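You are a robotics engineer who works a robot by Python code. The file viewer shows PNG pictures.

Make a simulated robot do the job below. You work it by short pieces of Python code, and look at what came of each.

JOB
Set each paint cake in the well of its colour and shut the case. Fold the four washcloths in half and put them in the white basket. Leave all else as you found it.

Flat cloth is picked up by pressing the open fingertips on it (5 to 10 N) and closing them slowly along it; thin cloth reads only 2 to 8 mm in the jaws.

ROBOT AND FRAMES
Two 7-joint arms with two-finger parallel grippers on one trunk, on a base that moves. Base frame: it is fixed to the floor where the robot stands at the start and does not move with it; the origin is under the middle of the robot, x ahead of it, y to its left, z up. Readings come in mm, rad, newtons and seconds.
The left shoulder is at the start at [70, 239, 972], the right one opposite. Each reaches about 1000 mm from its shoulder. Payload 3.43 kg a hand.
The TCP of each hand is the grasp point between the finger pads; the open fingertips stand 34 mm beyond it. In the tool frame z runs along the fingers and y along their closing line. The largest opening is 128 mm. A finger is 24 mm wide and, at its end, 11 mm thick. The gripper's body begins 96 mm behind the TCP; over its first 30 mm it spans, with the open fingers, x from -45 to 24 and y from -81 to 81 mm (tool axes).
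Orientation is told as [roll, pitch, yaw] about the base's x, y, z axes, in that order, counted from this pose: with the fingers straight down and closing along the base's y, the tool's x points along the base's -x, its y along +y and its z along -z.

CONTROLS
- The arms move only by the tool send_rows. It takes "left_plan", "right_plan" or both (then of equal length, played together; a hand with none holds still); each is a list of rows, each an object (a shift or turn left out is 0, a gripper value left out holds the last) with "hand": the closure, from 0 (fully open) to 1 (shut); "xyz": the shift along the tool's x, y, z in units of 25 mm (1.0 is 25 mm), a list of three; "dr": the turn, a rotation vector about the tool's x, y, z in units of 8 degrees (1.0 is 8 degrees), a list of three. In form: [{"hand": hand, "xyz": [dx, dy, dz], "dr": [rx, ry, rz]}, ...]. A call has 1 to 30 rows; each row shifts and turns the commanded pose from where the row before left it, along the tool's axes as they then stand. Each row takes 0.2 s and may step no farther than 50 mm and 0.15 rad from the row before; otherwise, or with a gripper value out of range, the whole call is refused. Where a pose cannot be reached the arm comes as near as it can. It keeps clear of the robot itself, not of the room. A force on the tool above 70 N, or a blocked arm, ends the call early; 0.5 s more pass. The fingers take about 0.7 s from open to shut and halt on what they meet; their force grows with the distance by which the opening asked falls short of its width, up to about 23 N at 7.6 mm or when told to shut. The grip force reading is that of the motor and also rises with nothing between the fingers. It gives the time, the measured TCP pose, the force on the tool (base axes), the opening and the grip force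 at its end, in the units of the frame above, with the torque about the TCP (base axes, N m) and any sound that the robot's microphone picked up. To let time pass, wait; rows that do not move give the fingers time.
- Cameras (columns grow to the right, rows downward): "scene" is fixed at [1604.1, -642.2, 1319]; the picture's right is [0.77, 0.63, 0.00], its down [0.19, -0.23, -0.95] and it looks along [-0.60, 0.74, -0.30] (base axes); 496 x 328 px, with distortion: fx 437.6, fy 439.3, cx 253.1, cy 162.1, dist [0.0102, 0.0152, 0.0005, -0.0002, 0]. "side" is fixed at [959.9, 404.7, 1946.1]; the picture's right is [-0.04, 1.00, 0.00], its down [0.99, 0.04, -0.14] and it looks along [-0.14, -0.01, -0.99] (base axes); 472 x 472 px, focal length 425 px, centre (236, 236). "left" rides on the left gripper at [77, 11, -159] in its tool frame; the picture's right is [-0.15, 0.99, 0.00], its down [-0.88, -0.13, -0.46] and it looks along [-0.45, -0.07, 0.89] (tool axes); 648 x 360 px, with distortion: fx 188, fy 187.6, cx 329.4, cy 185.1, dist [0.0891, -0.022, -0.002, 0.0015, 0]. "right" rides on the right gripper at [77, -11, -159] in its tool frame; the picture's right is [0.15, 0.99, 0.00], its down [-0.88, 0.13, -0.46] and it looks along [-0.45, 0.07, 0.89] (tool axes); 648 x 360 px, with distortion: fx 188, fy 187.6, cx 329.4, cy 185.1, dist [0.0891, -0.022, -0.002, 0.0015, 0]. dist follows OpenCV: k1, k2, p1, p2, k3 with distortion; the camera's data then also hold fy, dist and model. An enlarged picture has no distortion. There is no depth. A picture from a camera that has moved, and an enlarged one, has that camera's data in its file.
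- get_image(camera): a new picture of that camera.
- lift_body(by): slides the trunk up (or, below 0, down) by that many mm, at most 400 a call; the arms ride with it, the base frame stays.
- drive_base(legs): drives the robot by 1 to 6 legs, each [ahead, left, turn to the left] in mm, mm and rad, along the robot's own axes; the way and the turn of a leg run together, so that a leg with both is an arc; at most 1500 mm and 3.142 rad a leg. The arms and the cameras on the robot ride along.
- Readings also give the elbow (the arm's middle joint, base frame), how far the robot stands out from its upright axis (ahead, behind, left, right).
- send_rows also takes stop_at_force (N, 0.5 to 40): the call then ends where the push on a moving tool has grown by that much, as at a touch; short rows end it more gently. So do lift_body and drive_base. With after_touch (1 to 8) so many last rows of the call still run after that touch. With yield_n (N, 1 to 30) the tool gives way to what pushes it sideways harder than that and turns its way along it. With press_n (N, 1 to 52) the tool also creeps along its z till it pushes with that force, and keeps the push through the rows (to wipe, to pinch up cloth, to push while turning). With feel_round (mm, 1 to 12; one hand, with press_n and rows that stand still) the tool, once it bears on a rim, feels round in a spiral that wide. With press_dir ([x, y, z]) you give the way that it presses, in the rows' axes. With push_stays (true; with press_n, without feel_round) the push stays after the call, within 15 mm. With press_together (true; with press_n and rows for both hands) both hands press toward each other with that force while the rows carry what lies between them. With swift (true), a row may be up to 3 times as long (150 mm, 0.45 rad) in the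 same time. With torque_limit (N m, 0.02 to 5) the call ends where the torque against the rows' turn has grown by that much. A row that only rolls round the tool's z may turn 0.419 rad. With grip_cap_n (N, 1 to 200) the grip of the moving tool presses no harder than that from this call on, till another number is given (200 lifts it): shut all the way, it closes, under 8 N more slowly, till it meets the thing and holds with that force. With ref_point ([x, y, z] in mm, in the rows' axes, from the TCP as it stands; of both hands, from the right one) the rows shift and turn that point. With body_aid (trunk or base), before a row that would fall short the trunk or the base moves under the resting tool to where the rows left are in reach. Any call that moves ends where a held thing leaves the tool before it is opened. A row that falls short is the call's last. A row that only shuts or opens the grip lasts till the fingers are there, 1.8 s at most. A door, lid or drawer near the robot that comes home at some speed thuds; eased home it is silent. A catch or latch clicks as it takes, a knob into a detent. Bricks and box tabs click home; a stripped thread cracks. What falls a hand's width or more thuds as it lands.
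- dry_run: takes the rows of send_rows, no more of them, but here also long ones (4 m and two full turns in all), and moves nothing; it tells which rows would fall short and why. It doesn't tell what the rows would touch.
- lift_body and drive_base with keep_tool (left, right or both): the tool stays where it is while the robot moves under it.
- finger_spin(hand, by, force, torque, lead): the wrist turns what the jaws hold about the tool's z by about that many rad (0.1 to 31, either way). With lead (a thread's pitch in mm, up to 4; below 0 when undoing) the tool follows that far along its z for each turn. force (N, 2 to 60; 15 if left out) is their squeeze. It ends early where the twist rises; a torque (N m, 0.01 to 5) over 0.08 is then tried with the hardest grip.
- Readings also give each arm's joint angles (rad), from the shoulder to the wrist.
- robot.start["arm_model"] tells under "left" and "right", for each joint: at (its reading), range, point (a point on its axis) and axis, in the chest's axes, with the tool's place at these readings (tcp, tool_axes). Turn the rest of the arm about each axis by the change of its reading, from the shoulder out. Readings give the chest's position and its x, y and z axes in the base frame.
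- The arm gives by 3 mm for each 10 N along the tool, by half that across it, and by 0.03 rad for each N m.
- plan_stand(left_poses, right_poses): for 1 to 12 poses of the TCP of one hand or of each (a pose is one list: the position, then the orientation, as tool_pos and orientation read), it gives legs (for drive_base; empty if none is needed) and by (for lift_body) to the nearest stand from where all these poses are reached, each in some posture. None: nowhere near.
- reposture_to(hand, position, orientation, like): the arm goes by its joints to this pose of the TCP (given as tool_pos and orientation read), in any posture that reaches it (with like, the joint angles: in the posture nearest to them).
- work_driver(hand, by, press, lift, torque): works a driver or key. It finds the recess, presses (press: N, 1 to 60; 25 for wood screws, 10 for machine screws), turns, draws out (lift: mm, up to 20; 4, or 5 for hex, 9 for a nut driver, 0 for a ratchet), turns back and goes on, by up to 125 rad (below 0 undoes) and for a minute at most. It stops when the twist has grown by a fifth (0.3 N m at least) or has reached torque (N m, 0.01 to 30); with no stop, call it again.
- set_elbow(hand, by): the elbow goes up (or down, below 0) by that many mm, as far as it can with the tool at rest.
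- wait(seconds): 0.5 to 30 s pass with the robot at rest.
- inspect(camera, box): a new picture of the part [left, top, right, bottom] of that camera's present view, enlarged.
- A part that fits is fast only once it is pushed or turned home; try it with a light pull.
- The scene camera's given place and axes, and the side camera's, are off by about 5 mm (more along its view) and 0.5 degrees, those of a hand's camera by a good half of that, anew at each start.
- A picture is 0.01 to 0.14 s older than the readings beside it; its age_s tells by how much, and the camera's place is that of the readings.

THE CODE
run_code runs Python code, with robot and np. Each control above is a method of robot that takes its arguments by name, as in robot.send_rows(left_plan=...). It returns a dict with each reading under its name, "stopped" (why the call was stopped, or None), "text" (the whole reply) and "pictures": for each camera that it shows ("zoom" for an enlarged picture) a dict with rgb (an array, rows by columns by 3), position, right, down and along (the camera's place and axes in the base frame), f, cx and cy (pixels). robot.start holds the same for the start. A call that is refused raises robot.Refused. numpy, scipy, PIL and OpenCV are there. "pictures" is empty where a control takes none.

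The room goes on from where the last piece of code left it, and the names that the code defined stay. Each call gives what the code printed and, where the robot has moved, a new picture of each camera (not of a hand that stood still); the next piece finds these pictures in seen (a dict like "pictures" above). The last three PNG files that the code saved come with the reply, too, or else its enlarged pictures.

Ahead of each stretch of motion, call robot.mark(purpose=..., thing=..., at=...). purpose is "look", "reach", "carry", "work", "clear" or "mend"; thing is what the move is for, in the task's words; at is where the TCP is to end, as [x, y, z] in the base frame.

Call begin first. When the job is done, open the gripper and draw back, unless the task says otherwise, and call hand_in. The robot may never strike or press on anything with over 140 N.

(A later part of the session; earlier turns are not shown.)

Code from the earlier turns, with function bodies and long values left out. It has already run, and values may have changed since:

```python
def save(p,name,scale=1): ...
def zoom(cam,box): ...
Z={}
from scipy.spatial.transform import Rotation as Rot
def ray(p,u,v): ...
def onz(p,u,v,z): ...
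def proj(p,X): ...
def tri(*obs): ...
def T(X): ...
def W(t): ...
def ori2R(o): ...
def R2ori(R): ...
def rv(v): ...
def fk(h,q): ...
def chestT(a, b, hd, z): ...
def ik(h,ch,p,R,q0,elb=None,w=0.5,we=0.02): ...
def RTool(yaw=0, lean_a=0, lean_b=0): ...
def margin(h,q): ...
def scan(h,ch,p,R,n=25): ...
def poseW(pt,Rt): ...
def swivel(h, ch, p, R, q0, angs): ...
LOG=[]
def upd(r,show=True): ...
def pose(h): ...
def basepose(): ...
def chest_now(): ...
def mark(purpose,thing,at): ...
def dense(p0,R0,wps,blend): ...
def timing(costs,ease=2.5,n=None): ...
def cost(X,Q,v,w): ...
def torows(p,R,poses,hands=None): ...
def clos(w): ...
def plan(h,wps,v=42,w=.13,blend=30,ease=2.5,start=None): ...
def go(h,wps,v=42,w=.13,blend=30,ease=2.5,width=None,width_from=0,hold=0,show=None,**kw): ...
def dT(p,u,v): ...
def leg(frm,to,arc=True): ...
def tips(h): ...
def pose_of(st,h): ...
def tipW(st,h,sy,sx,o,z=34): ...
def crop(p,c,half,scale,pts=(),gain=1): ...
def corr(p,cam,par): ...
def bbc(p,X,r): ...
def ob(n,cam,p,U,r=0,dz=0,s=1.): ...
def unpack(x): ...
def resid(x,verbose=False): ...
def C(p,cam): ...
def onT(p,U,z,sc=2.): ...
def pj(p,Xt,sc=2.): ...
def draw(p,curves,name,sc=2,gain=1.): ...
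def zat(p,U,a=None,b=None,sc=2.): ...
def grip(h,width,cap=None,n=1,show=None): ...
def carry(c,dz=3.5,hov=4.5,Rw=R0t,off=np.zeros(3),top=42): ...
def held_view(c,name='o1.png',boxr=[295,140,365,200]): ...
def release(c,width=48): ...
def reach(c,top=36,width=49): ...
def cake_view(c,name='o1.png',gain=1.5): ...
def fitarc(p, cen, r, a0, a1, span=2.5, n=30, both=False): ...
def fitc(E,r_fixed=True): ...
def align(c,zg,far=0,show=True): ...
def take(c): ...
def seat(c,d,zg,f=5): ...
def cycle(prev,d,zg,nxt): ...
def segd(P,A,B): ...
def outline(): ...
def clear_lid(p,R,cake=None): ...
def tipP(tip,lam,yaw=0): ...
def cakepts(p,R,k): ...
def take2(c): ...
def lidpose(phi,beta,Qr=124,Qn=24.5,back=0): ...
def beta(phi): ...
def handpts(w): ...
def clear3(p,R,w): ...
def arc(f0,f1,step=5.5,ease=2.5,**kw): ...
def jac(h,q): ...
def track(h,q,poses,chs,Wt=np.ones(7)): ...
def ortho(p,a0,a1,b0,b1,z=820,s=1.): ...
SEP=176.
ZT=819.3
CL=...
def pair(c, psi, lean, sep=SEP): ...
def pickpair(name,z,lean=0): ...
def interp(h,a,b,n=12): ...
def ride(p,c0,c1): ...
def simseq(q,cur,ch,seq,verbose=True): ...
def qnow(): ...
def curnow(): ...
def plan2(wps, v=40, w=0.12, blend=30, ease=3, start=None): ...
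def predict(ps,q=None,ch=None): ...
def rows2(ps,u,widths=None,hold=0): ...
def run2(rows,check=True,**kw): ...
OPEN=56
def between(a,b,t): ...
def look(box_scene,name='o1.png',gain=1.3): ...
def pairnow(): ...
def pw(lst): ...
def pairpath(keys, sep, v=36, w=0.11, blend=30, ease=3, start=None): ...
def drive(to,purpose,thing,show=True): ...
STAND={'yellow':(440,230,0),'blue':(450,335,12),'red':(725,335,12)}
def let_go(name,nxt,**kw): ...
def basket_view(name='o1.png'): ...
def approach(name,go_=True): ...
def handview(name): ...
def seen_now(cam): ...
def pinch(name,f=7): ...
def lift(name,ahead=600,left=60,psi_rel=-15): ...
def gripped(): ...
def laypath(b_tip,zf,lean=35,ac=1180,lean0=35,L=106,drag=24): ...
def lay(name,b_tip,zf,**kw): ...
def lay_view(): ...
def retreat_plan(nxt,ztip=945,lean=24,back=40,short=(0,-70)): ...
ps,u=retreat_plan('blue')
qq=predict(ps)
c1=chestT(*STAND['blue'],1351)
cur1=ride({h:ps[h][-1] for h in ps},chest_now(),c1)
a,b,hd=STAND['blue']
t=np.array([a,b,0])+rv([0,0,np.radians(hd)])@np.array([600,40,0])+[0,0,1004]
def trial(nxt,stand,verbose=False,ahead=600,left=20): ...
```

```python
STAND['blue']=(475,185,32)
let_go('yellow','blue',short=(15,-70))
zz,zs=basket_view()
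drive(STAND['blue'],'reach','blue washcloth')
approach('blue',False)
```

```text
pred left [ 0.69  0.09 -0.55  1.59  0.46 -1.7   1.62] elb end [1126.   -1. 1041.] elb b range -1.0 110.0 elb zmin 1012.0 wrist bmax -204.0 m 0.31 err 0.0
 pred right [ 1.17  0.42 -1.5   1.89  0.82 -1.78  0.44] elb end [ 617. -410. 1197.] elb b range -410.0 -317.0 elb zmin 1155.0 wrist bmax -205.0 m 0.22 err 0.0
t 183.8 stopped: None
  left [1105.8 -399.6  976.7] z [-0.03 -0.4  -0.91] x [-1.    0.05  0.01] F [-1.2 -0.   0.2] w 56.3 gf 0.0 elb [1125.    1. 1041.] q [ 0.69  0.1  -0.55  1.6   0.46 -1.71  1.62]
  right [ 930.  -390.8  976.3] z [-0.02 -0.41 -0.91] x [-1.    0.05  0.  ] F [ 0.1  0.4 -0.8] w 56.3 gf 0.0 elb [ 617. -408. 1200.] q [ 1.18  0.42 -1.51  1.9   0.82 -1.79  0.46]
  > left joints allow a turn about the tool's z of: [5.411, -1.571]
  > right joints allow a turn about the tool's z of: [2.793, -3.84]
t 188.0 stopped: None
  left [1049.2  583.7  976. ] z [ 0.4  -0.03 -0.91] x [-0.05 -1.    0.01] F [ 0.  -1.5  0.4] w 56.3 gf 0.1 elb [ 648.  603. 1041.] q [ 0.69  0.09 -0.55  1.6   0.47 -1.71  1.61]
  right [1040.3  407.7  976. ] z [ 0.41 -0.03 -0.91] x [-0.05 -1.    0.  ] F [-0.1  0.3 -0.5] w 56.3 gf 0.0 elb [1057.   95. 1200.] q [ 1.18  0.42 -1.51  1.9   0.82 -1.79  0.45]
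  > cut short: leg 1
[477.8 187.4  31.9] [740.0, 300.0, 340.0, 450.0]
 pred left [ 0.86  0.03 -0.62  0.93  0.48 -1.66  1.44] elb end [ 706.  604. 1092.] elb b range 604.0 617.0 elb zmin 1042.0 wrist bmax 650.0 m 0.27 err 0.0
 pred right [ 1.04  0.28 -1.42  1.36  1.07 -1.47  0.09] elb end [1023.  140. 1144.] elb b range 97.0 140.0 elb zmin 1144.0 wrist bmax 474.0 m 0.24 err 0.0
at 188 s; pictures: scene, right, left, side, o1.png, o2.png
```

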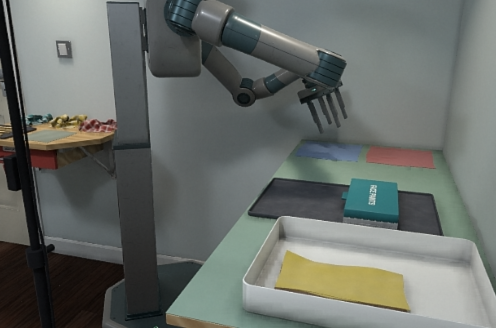

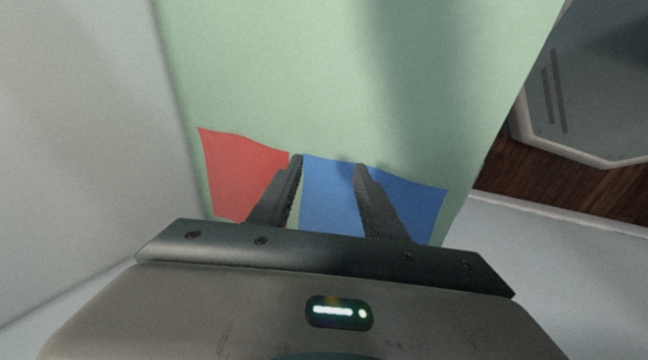

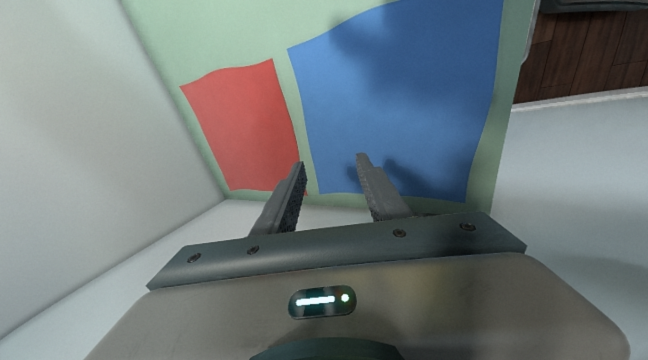

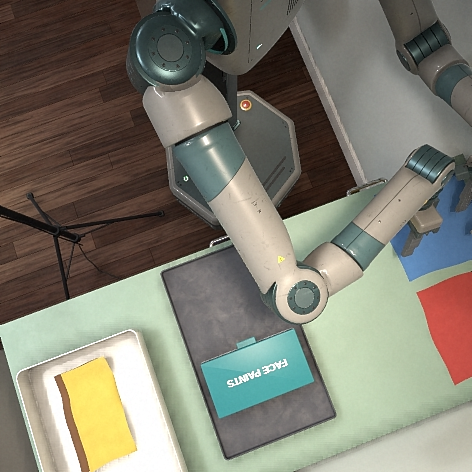

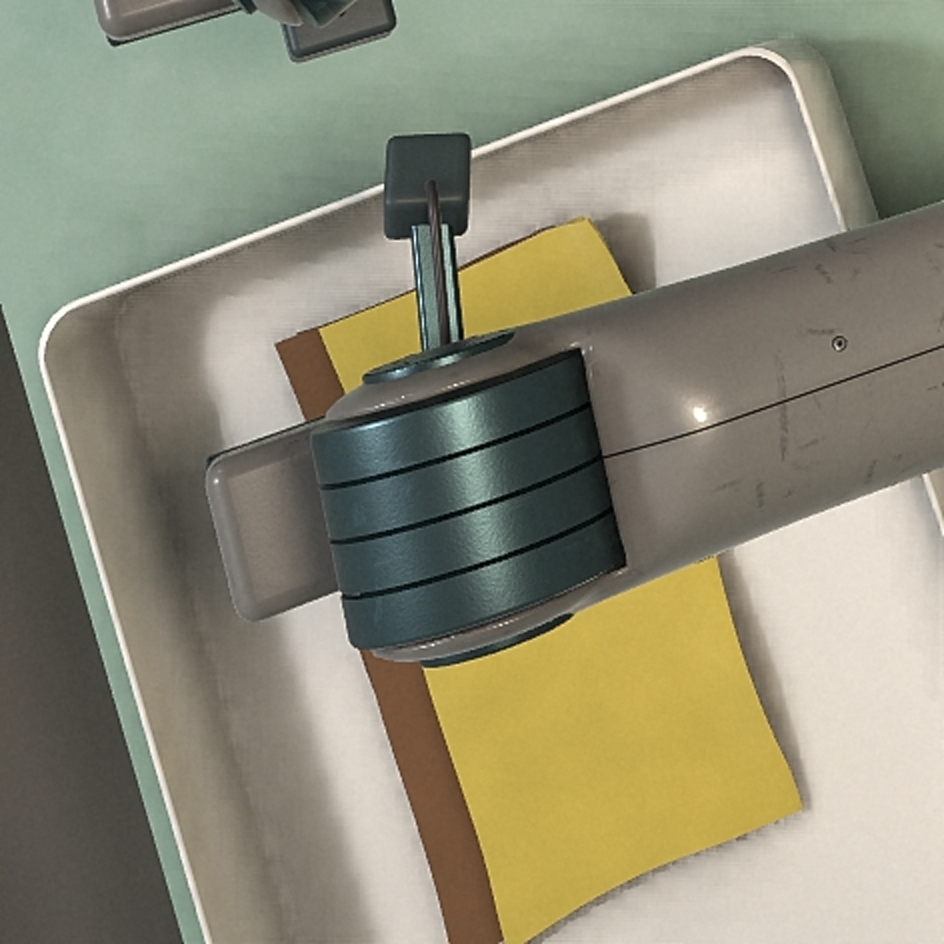

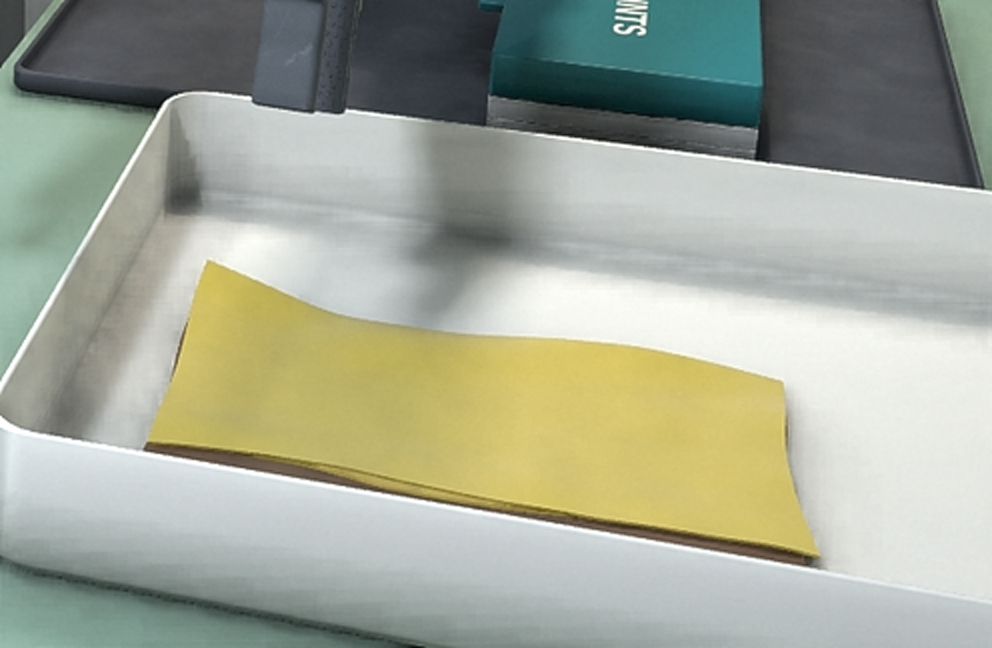

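```python
print(LOG[-1]['text'])
Lc=seen['left']
for U in[(230,199),(300,203),(420,212)]: print('table end',onT(Lc,U,819,1))
zl=zoom('left',[160,0,520,230]);draw(zl,[np.linspace([900,721,819],[1487,721,819],40),np.linspace([*CL['blue'][0],820],[*CL['blue'][1],820],15),np.linspace([*CL['red'][0],820],[*CL['red'][1],820],15)]+[np.linspace([*CL[n][0],820],[*CL[n][1],820],15)+[dx,0,0] for dx in(-125,125) for n in('red','blue')],'o1.png')
z=zoom('side',[0,100,260,360]);save(np.hstack([Z['si_floor1']['rgb'],z['rgb']]),'o2.png',1.3)
```

```text
time_s: 188.0
left_tool_pos: [741.8, 944.0, 976.0]
left_orientation: [-0.417, 0.005, 1.915]
left_ft_force: [0.6, -1.4, 0.4]
left_ft_torque: [0.23, 0.12, 0.15]
left_gripper_width: 56.3
left_gripper_force: 0.1
left_joint angles: [0.693, 0.094, -0.545, 1.599, 0.466, -1.709, 1.614]
left_elbow: [363.9, 807.0, 1041.0]
right_tool_pos: [801.7, 778.3, 976.0]
right_orientation: [-0.422, 0.004, 1.916]
right_ft_force: [-0.2, 0.2, -0.5]
right_ft_torque: [-0.03, -0.07, -0.08]
right_gripper_width: 56.3
right_gripper_force: 0.0
right_joint angles: [1.178, 0.421, -1.51, 1.899, 0.82, -1.787, 0.454]
right_elbow: [938.0, 496.0, 1200.0]
trunk travel left (down, up): [-833.0, 107.0]
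robot x, y, heading: [368.2, 357.6, 0.953]
stands out: [740.0, 300.0, 340.0, 450.0]
chest position: [371.3, 361.8, 1352.2]
chest axes: [[0.5798, 0.8147, -0.0046], [-0.8147, 0.5798, 0.0006], [0.0032, 0.0034, 1.0]]
cut short: leg 1
table end [1463.64  722.51  819.  ]
table end [1224.31  719.89  819.  ]
table end [976.14 720.02 819.  ]
at 188 s; pictures: o1.png, o2.png
```

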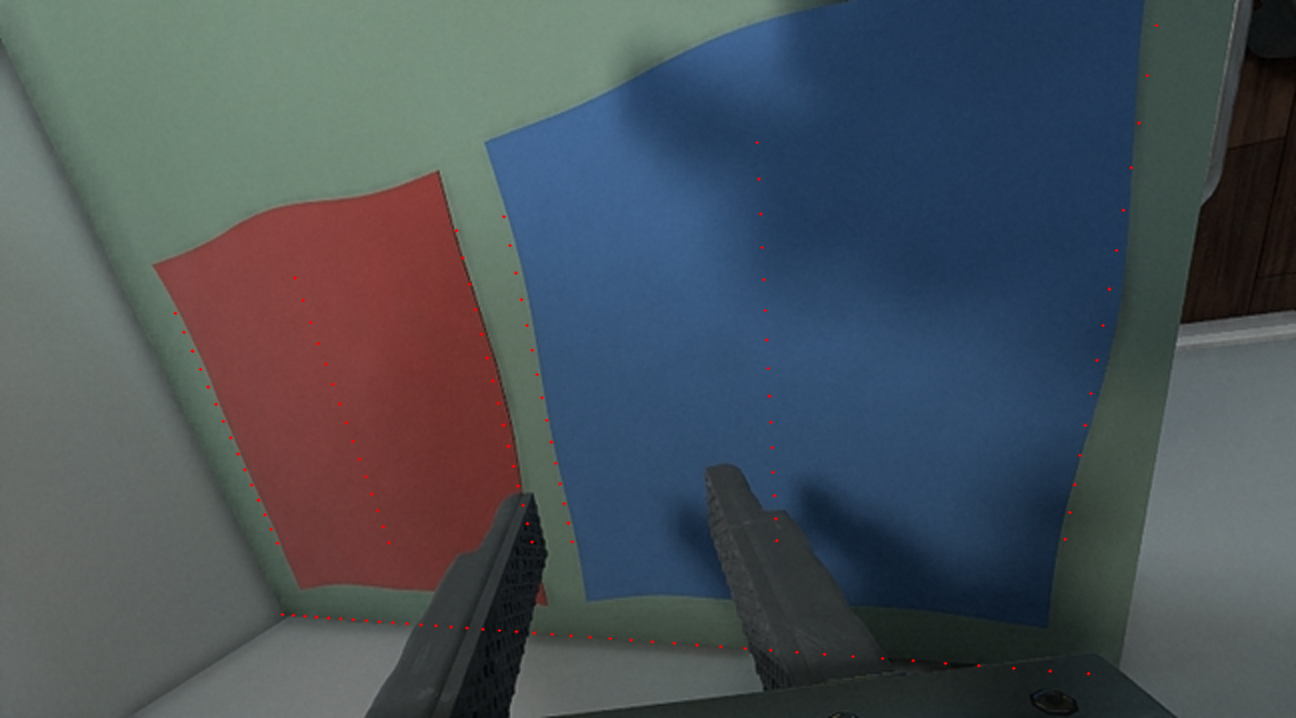

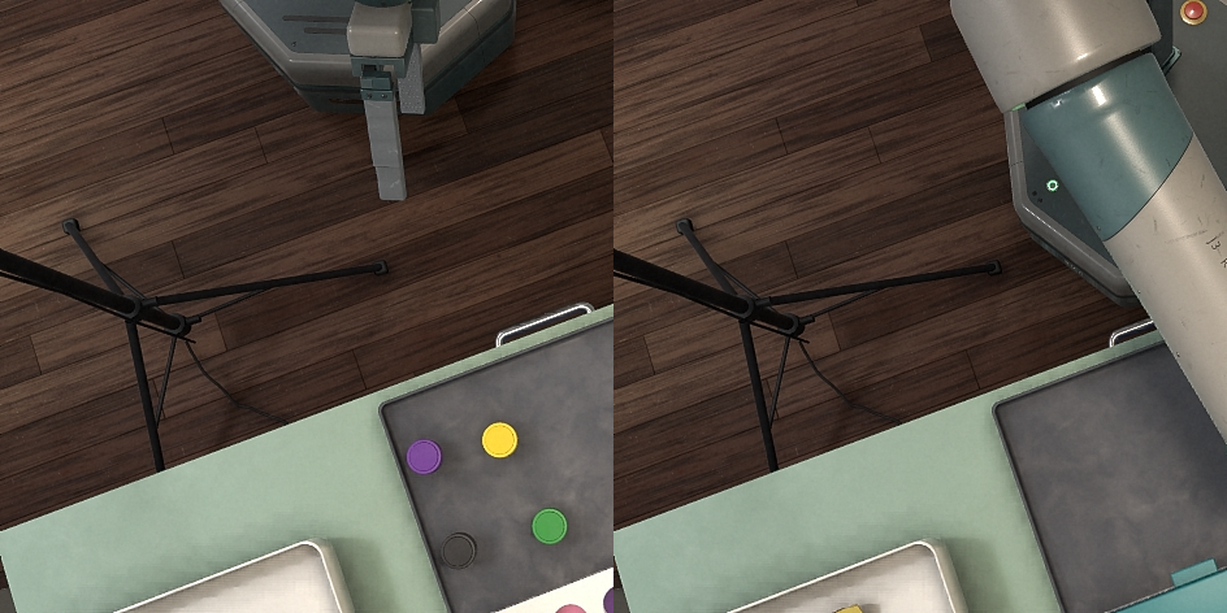

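```python
def pinch(name,f=7):
    mark('work',name+' washcloth',pose('right')[0]-[0,0,3])
    rows=[{'hand':clos(OPEN)}]*2+[{'hand':clos(w)} for w in(49,42,35,28,21,13)]
    upd(robot.send_rows(left_plan=rows,right_plan=rows,press_n=f))
    rows=[{'hand':1.0}]*2
    upd(robot.send_rows(left_plan=rows,right_plan=rows))
    return gripped()
r=approach('blue')
if r and not r['stopped'] and 'leant' not in r['text'] and pinch('blue'):
    save(np.hstack([zoom('right',[240,100,420,220])['rgb'],zoom('left',[240,100,420,220])['rgb']]),'o2.png')
    lift('blue',ahead=600,left=0,psi_rel=-30)
    zs=look([270,80,400,205])
```

```text
pred left [ 0.86  0.03 -0.62  0.93  0.48 -1.66  1.44] elb end [ 706.  604. 1092.] elb b range 604.0 617.0 elb zmin 1042.0 wrist bmax 650.0 m 0.27 err 0.0
 pred right [ 1.04  0.28 -1.42  1.36  1.07 -1.47  0.09] elb end [1023.  140. 1144.] elb b range 97.0 140.0 elb zmin 1144.0 wrist bmax 474.0 m 0.24 err 0.0
t 190.9 stopped: None
  left [1040.6  650.1  857.9] z [-0. -0. -1.] x [-0.04 -1.    0.  ] F [ 0.4 -0.7  1.2] w 56.3 gf 0.0 elb [ 702.  603. 1089.] q [ 0.85  0.03 -0.6   0.95  0.46 -1.68  1.44]
  right [1033.2  474.1  858. ] z [ 0. -0. -1.] x [-0.04 -1.    0.  ] F [-0.1  0.2 -0.3] w 56.3 gf 0.0 elb [1019.  137. 1143.] q [ 1.03  0.28 -1.4   1.38  1.06 -1.48  0.1 ]
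  > left joints allow a turn about the tool's z of: [4.712, -1.92]
  > right joints allow a turn about the tool's z of: [3.665, -3.142]
t 193.6 stopped: None
  left [1040.1  650.2  855.6] z [ 0.  0. -1.] x [-0.04 -1.   -0.  ] F [-2.6 -0.6  8. ] w 11.0 gf 2.4 elb [ 702.  601. 1089.] q [ 0.85  0.03 -0.6   0.94  0.46 -1.67  1.43]
  right [1032.1  475.5  854.9] z [-0.  0. -1.] x [-0.04 -1.   -0.  ] F [-0.3  0.1  5.7] w 11.3 gf 1.7 elb [1017.  139. 1141.] q [ 1.03  0.28 -1.4   1.36  1.06 -1.47  0.09]
  > left joints allow a turn about the tool's z of: [4.712, -1.92]
  > right joints allow a turn about the tool's z of: [3.665, -3.142]
t 199.0 stopped: None
  left [1040.7  650.   855.6] z [ 0.  0. -1.] x [-0.04 -1.   -0.  ] F [-2.1 -0.2  7.9] w 2.9 gf 2.8 elb [ 702.  601. 1090.] q [ 0.85  0.03 -0.6   0.94  0.46 -1.67  1.43]
  right [1032.   475.5  854.9] z [-0.  0. -1.] x [-0.04 -1.   -0.  ] F [-0.2  0.4  5.6] w 2.9 gf 6.3 elb [1018.  138. 1141.] q [ 1.03  0.28 -1.4   1.37  1.06 -1.47  0.09]
  > left joints allow a turn about the tool's z of: [4.712, -1.92]
  > right joints allow a turn about the tool's z of: [3.665, -3.142]
at 199 s; pictures: scene, right, left, side
```

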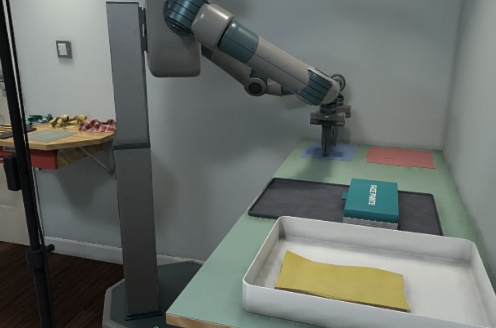

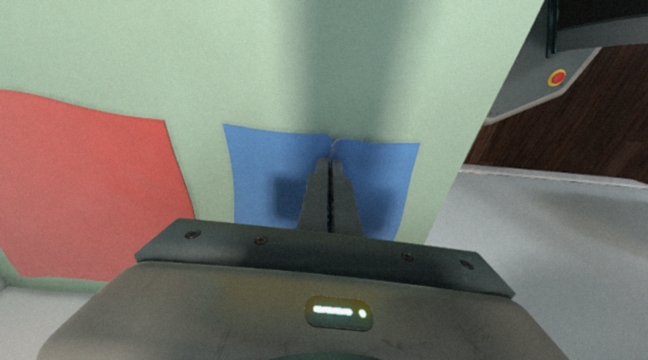

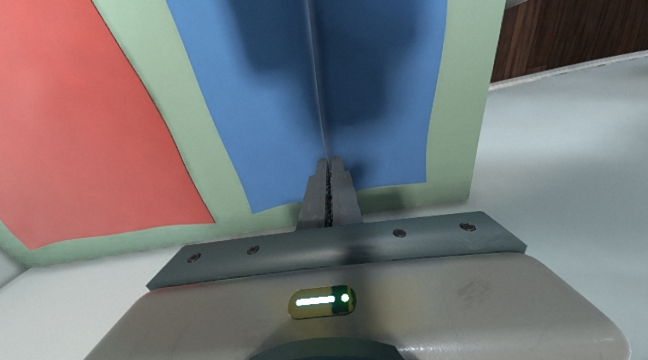

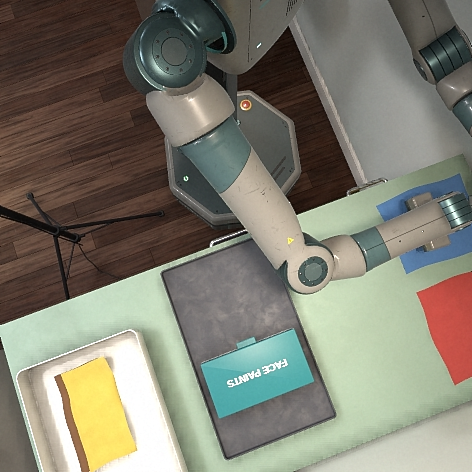

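```python
mark('work','blue washcloth',pose('right')[0]+[0,0,4])
rows=[{'xyz':[0,0,-4/25],'hand':1.0},{'hand':1.0},{'hand':1.0}]
upd(robot.send_rows(left_plan=rows,right_plan=rows))
```

```text
t 199.7 stopped: None
  left [1040.3  650.   855.9] z [ 0.  0. -1.] x [-0.04 -1.    0.  ] F [-0.1 -0.5  1.6] w 2.9 gf 2.0 elb [ 701.  602. 1088.] q [ 0.85  0.03 -0.6   0.95  0.46 -1.68  1.44]
  right [1033.2  475.5  855.3] z [-0.  0. -1.] x [-0.04 -1.   -0.  ] F [-0.1  0.6  0.1] w 2.9 gf 5.6 elb [1018.  138. 1141.] q [ 1.03  0.28 -1.4   1.37  1.06 -1.48  0.09]
  > left joints allow a turn about the tool's z of: [4.712, -1.92]
  > right joints allow a turn about the tool's z of: [3.665, -3.142]
at 200 s; pictures: scene, side
```

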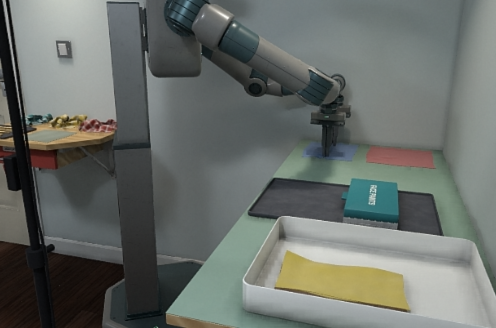

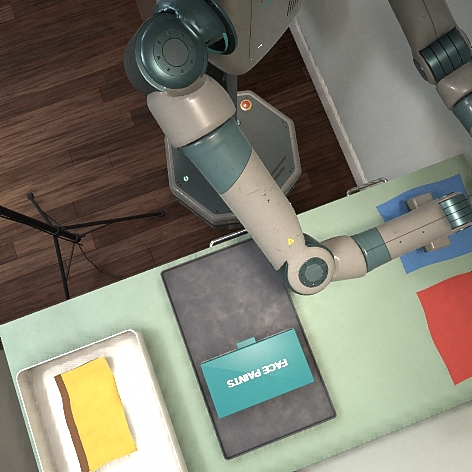

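```python
mark('mend','blue washcloth',pose('right')[0])
rows=[{'hand':clos(13)},{'hand':1.0},{'hand':1.0}]
upd(robot.send_rows(left_plan=rows,right_plan=rows))
if gripped():
    lift('blue',ahead=600,left=0,psi_rel=-30)
    zs=look([270,80,400,205])
```

```text
t 205.6 stopped: None
  left [1040.4  650.5  855.9] z [-0. -0. -1.] x [-0.04 -1.    0.  ] F [-0.4 -0.4  0.9] w 2.6 gf 4.1 elb [ 701.  602. 1089.] q [ 0.85  0.03 -0.6   0.94  0.46 -1.67  1.44]
  right [1033.3  474.7  855.6] z [-0.  0. -1.] x [-0.04 -1.   -0.  ] F [ 0.4 -0.1  0. ] w 2.3 gf 22.5 elb [1018.  137. 1141.] q [ 1.03  0.28 -1.4   1.37  1.06 -1.48  0.09]
  > left joints allow a turn about the tool's z of: [4.712, -1.92]
  > right joints allow a turn about the tool's z of: [3.665, -3.142]
at 206 s; pictures: scene, side
```

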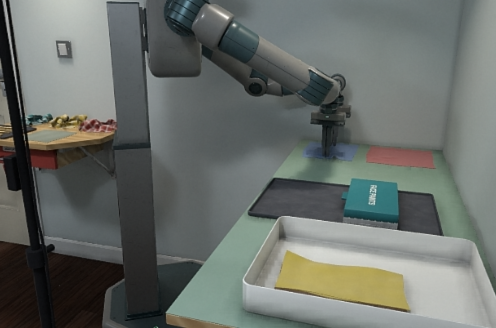

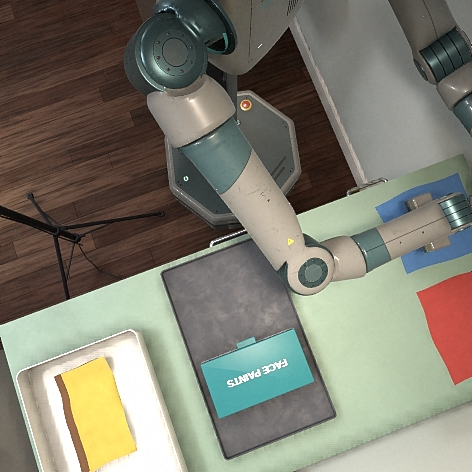

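```python
c,psi,sep=pairnow();SEPB=sep
ps,u=pairpath([(c,psi,0),(c+[0,-4,45],psi,7)],sep-.8,v=16,ease=2);predict(ps)
mark('work','blue washcloth',ps['right'][-1][0]);run2(rows2(ps,u))
save(np.hstack([zoom('right',[240,100,420,220])['rgb'],zoom('left',[240,100,420,220])['rgb']]),'o2.png')
zs=look([285,115,367,170])
```

```text
pred left [ 0.79  0.09 -0.56  1.2   0.48 -1.73  1.48] elb end [ 677.  616. 1070.] elb b range 604.0 616.0 elb zmin 1070.0 wrist bmax 650.0 m 0.28 err 0.0
 pred right [ 1.08  0.3  -1.43  1.52  0.99 -1.57  0.22] elb end [1032.  137. 1159.] elb b range 137.0 140.0 elb zmin 1142.0 wrist bmax 475.0 m 0.44 err 0.0
t 207.1 stopped: None
  left [1035.9  646.2  900. ] z [ 0.13 -0.   -0.99] x [-0.04 -1.   -0.  ] F [ 0.3 -0.8 -0.4] w 2.6 gf 3.9 elb [ 672.  615. 1068.] q [ 0.78  0.09 -0.56  1.23  0.47 -1.74  1.49]
  right [1028.5  472.4  900.3] z [ 0.12 -0.01 -0.99] x [-0.04 -1.    0.  ] F [-0.3  0.3 -1.2] w 2.3 gf 23.0 elb [1029.  136. 1160.] q [ 1.08  0.3  -1.42  1.53  0.98 -1.58  0.23]
  > left joints allow a turn about the tool's z of: [4.887, -1.92]
  > right joints allow a turn about the tool's z of: [3.665, -3.316]
at 207 s; pictures: scene, right, left, side, o2.png, o1.png
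```

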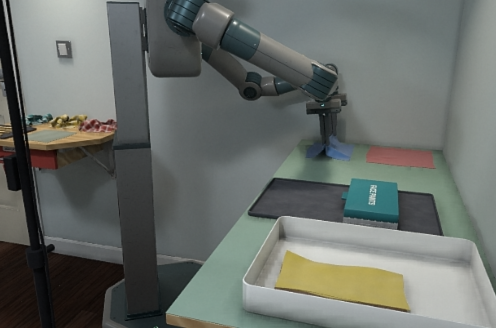

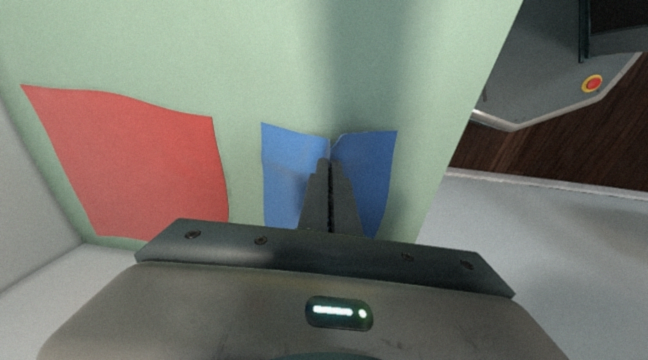

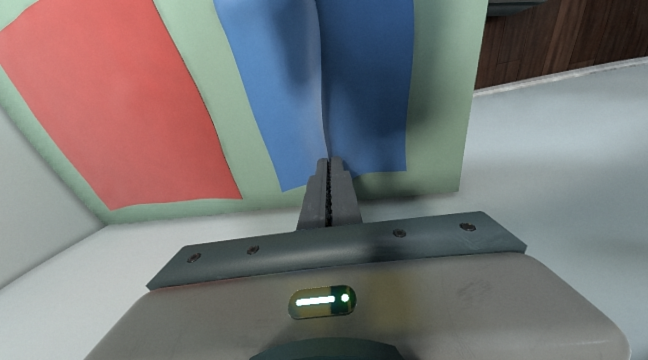

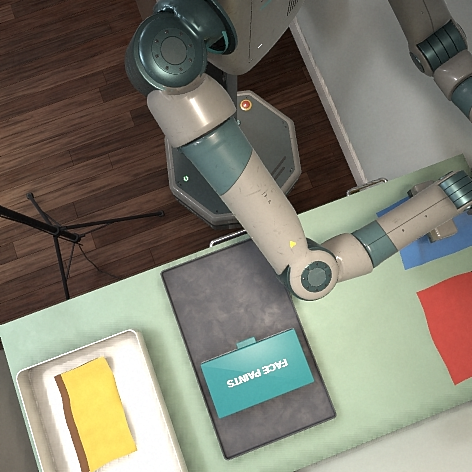

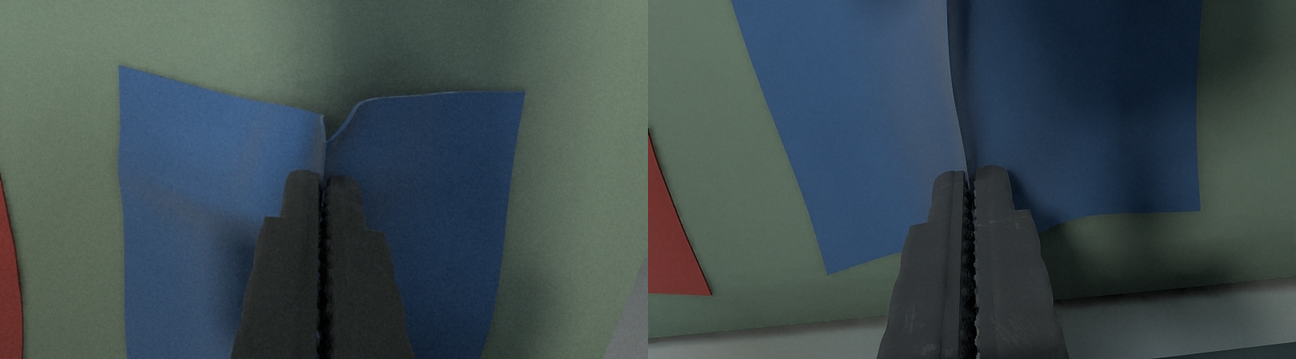

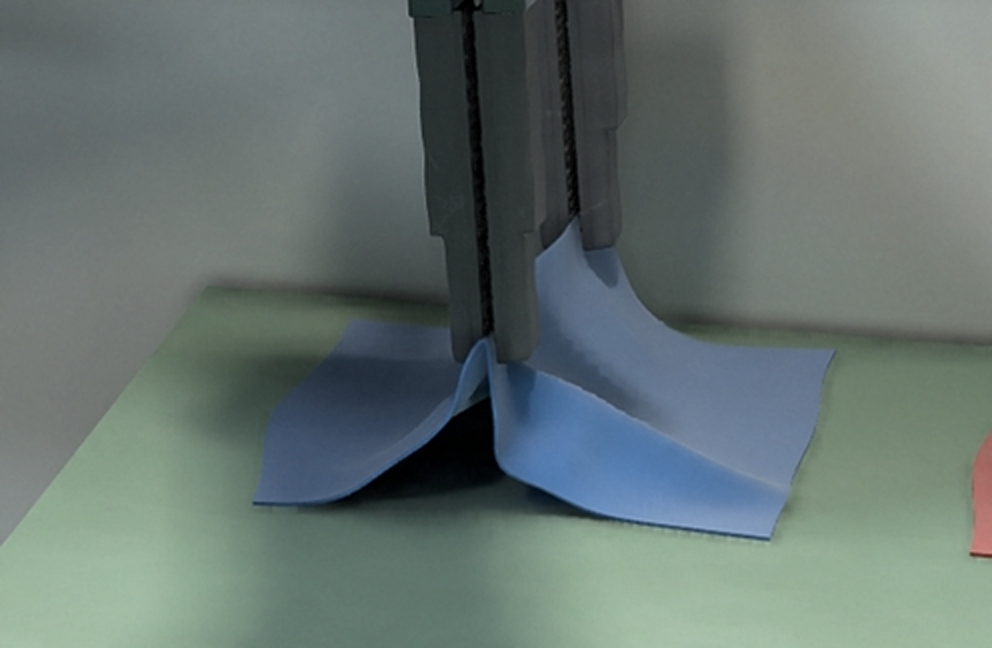

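```python
c,psi,sep=pairnow();a,b,hd=basepose()
t=np.array([a,b,0])+rv([0,0,np.radians(hd)])@np.array([605,0,0])+[0,0,1001]
ps,u=pairpath([(c,psi,7),(c+[0,-4,55],psi,16),(t,hd-30,32)],175.4,v=26);predict(ps)
mark('work','blue washcloth',ps['right'][-1][0]);run2(rows2(ps,u));print(pairnow())
zs=look([270,90,380,175])
```

```text
pred left [ 0.56  0.18 -0.44  1.99  0.44 -1.82  1.71] elb end [ 592.  613. 1008.] elb b range 613.0 626.0 elb zmin 1008.0 wrist bmax 648.0 m 0.19 err 0.0
 pred right [ 1.27  0.31 -1.6   2.08  0.82 -1.96  0.62] elb end [1058.  146. 1228.] elb b range 137.0 146.0 elb zmin 1160.0 wrist bmax 473.0 m 0.05 err 0.0
t 209.7 stopped: None
  left [ 971.4  593.3 1030.3] z [ 0.53  0.01 -0.85] x [ 0.03 -1.    0.  ] F [ 0.8 -2.6  0.2] w 2.6 gf 3.6 elb [ 588.  614. 1010.] q [ 0.56  0.18 -0.45  2.    0.45 -1.82  1.72]
  right [ 976.5  417.4 1029.5] z [ 0.53  0.01 -0.85] x [ 0.03 -1.    0.  ] F [ 0.1  1.  -0.9] w 2.3 gf 22.5 elb [1063.  155. 1275.] q [ 1.4   0.3  -1.74  2.09  0.91 -1.85  0.73]
  > left joints allow a turn about the tool's z of: [6.283, -1.396]
  > right joints allow a turn about the tool's z of: [2.443, -4.189]
(array([ 992.01,  505.78, 1001.08]), np.float64(1.6483555168475104), np.float64(175.94425875966263))
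at 210 s; pictures: scene, right, left, side, o1.png
```

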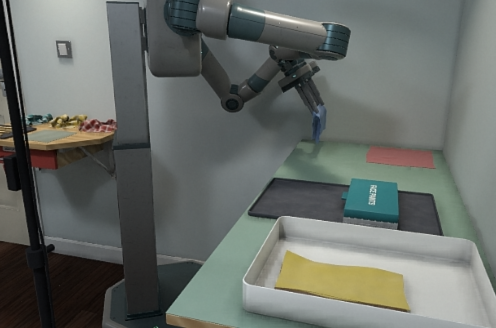

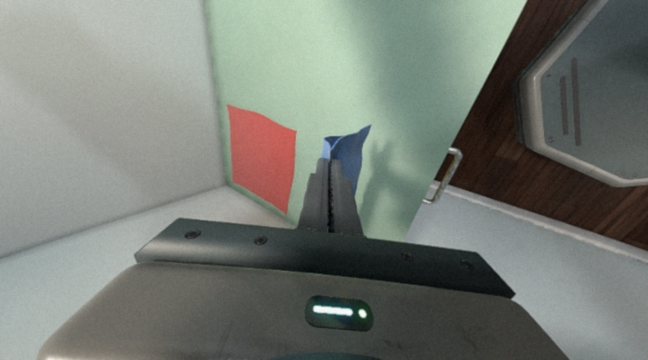

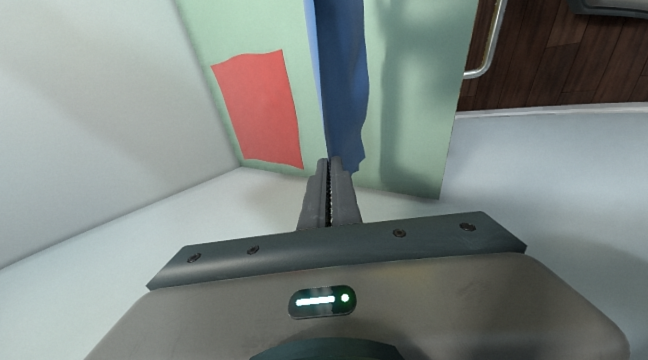

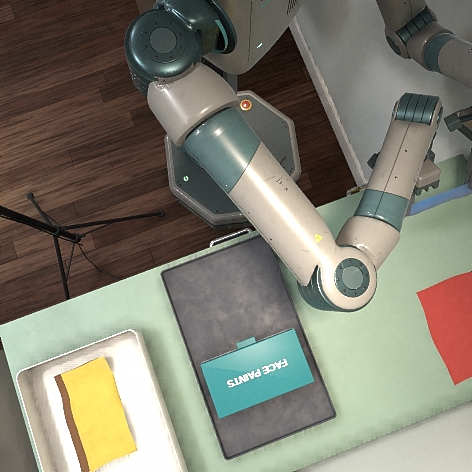

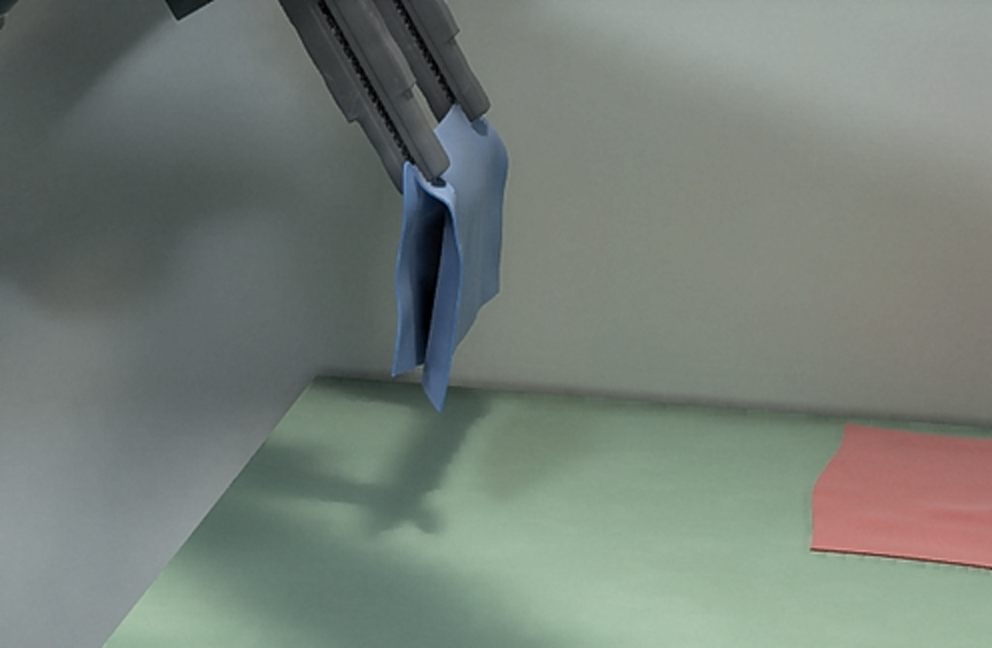

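```python
lo=zat(zs,(441,411),b=385);print(lo,zat(zs,(393,376),b=385))
if lo[2]>884:
    drive((710,170,-57),'carry','blue washcloth');print(pairnow())
    zs=look([235,150,385,250])
```

```text
[1011.85  385.    891.43] [987.33 385.   907.29]
t 214.1 stopped: None
  left [1132.2 -311.  1030. ] z [ 0.03 -0.53 -0.85] x [-1.   -0.06  0.  ] F [-2.2 -0.9  0.6] w 2.6 gf 3.5 elb [1142.   72. 1010.] q [ 0.56  0.18 -0.45  2.    0.45 -1.82  1.72]
  right [ 956.7 -321.4 1029.5] z [ 0.03 -0.53 -0.85] x [-1.   -0.06  0.  ] F [ 0.2  0.2 -1.3] w 2.3 gf 22.9 elb [ 697. -416. 1275.] q [ 1.4   0.3  -1.74  2.09  0.91 -1.85  0.73]
  > cut short: leg 1
[714.8 170.8 -56.4] [660.0, 300.0, 380.0, 410.0]
(array([1045.46, -334.14, 1000.91]), np.float64(-86.60852829261832), np.float64(175.92344116958924))
at 214 s; pictures: scene, right, left, side, o1.png
```

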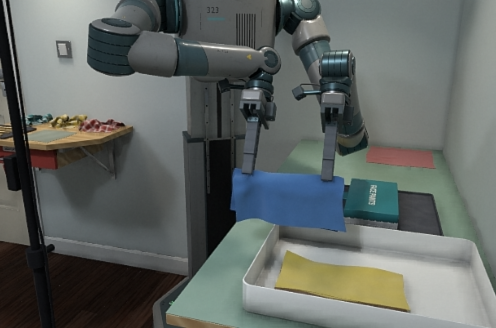

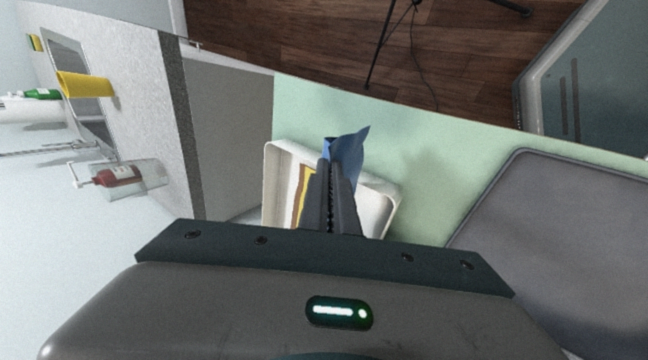

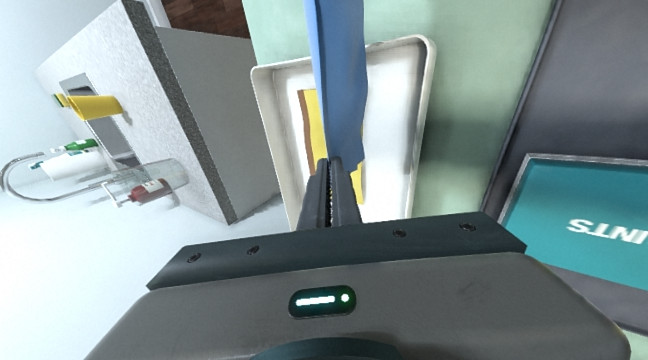

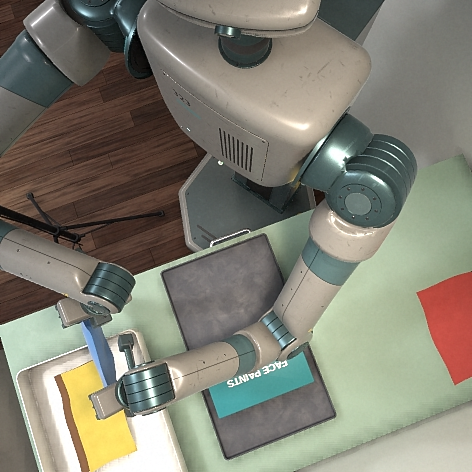

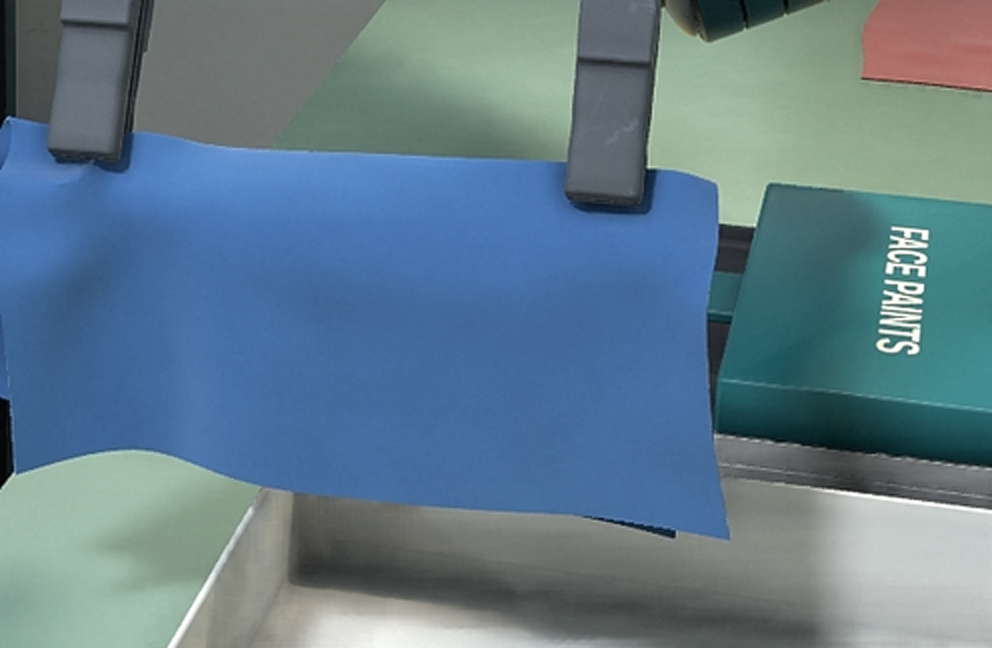

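```python
lay('blue',-362,834,drag=26);zz,zr,zs=lay_view()
```

```text
pred left [ 0.52  0.28 -0.36  1.45  0.59 -1.25  1.3 ] elb end [1168.  110. 1007.] elb b range -24.0 110.0 elb zmin 1007.0 wrist bmax -190.0 m 0.21 err 0.0
 pred right [ 1.2  -0.01 -1.85  1.36  0.71 -1.57  0.59] elb end [ 801. -332. 1188.] elb b range -418.0 -332.0 elb zmin 1188.0 wrist bmax -200.0 m 0.17 err 0.0
t 220.6 stopped: None
  left [1267.3 -343.1  877.7] z [ 0.   -0.57 -0.82] x [-1. -0. -0.] F [-2.  -0.8  0.3] w 2.6 gf 4.0 elb [1165.  112. 1006.] q [ 0.52  0.28 -0.36  1.47  0.58 -1.26  1.31]
  right [1092.4 -342.8  877.4] z [-0.   -0.58 -0.82] x [-1.  0.  0.] F [ 0.6  0.1 -1. ] w 2.3 gf 23.2 elb [ 800. -331. 1193.] q [ 1.21 -0.01 -1.86  1.38  0.72 -1.57  0.61]
  > left joints allow a turn about the tool's z of: [6.283, -2.269]
  > right joints allow a turn about the tool's z of: [3.142, -3.84]
(array([1179.9 , -362.5 ,  849.75]), np.float64(-90.10687340981485), np.float64(175.0588791117584))
at 221 s; pictures: scene, right, left, side, o1.png, o2.png, o3.png
```

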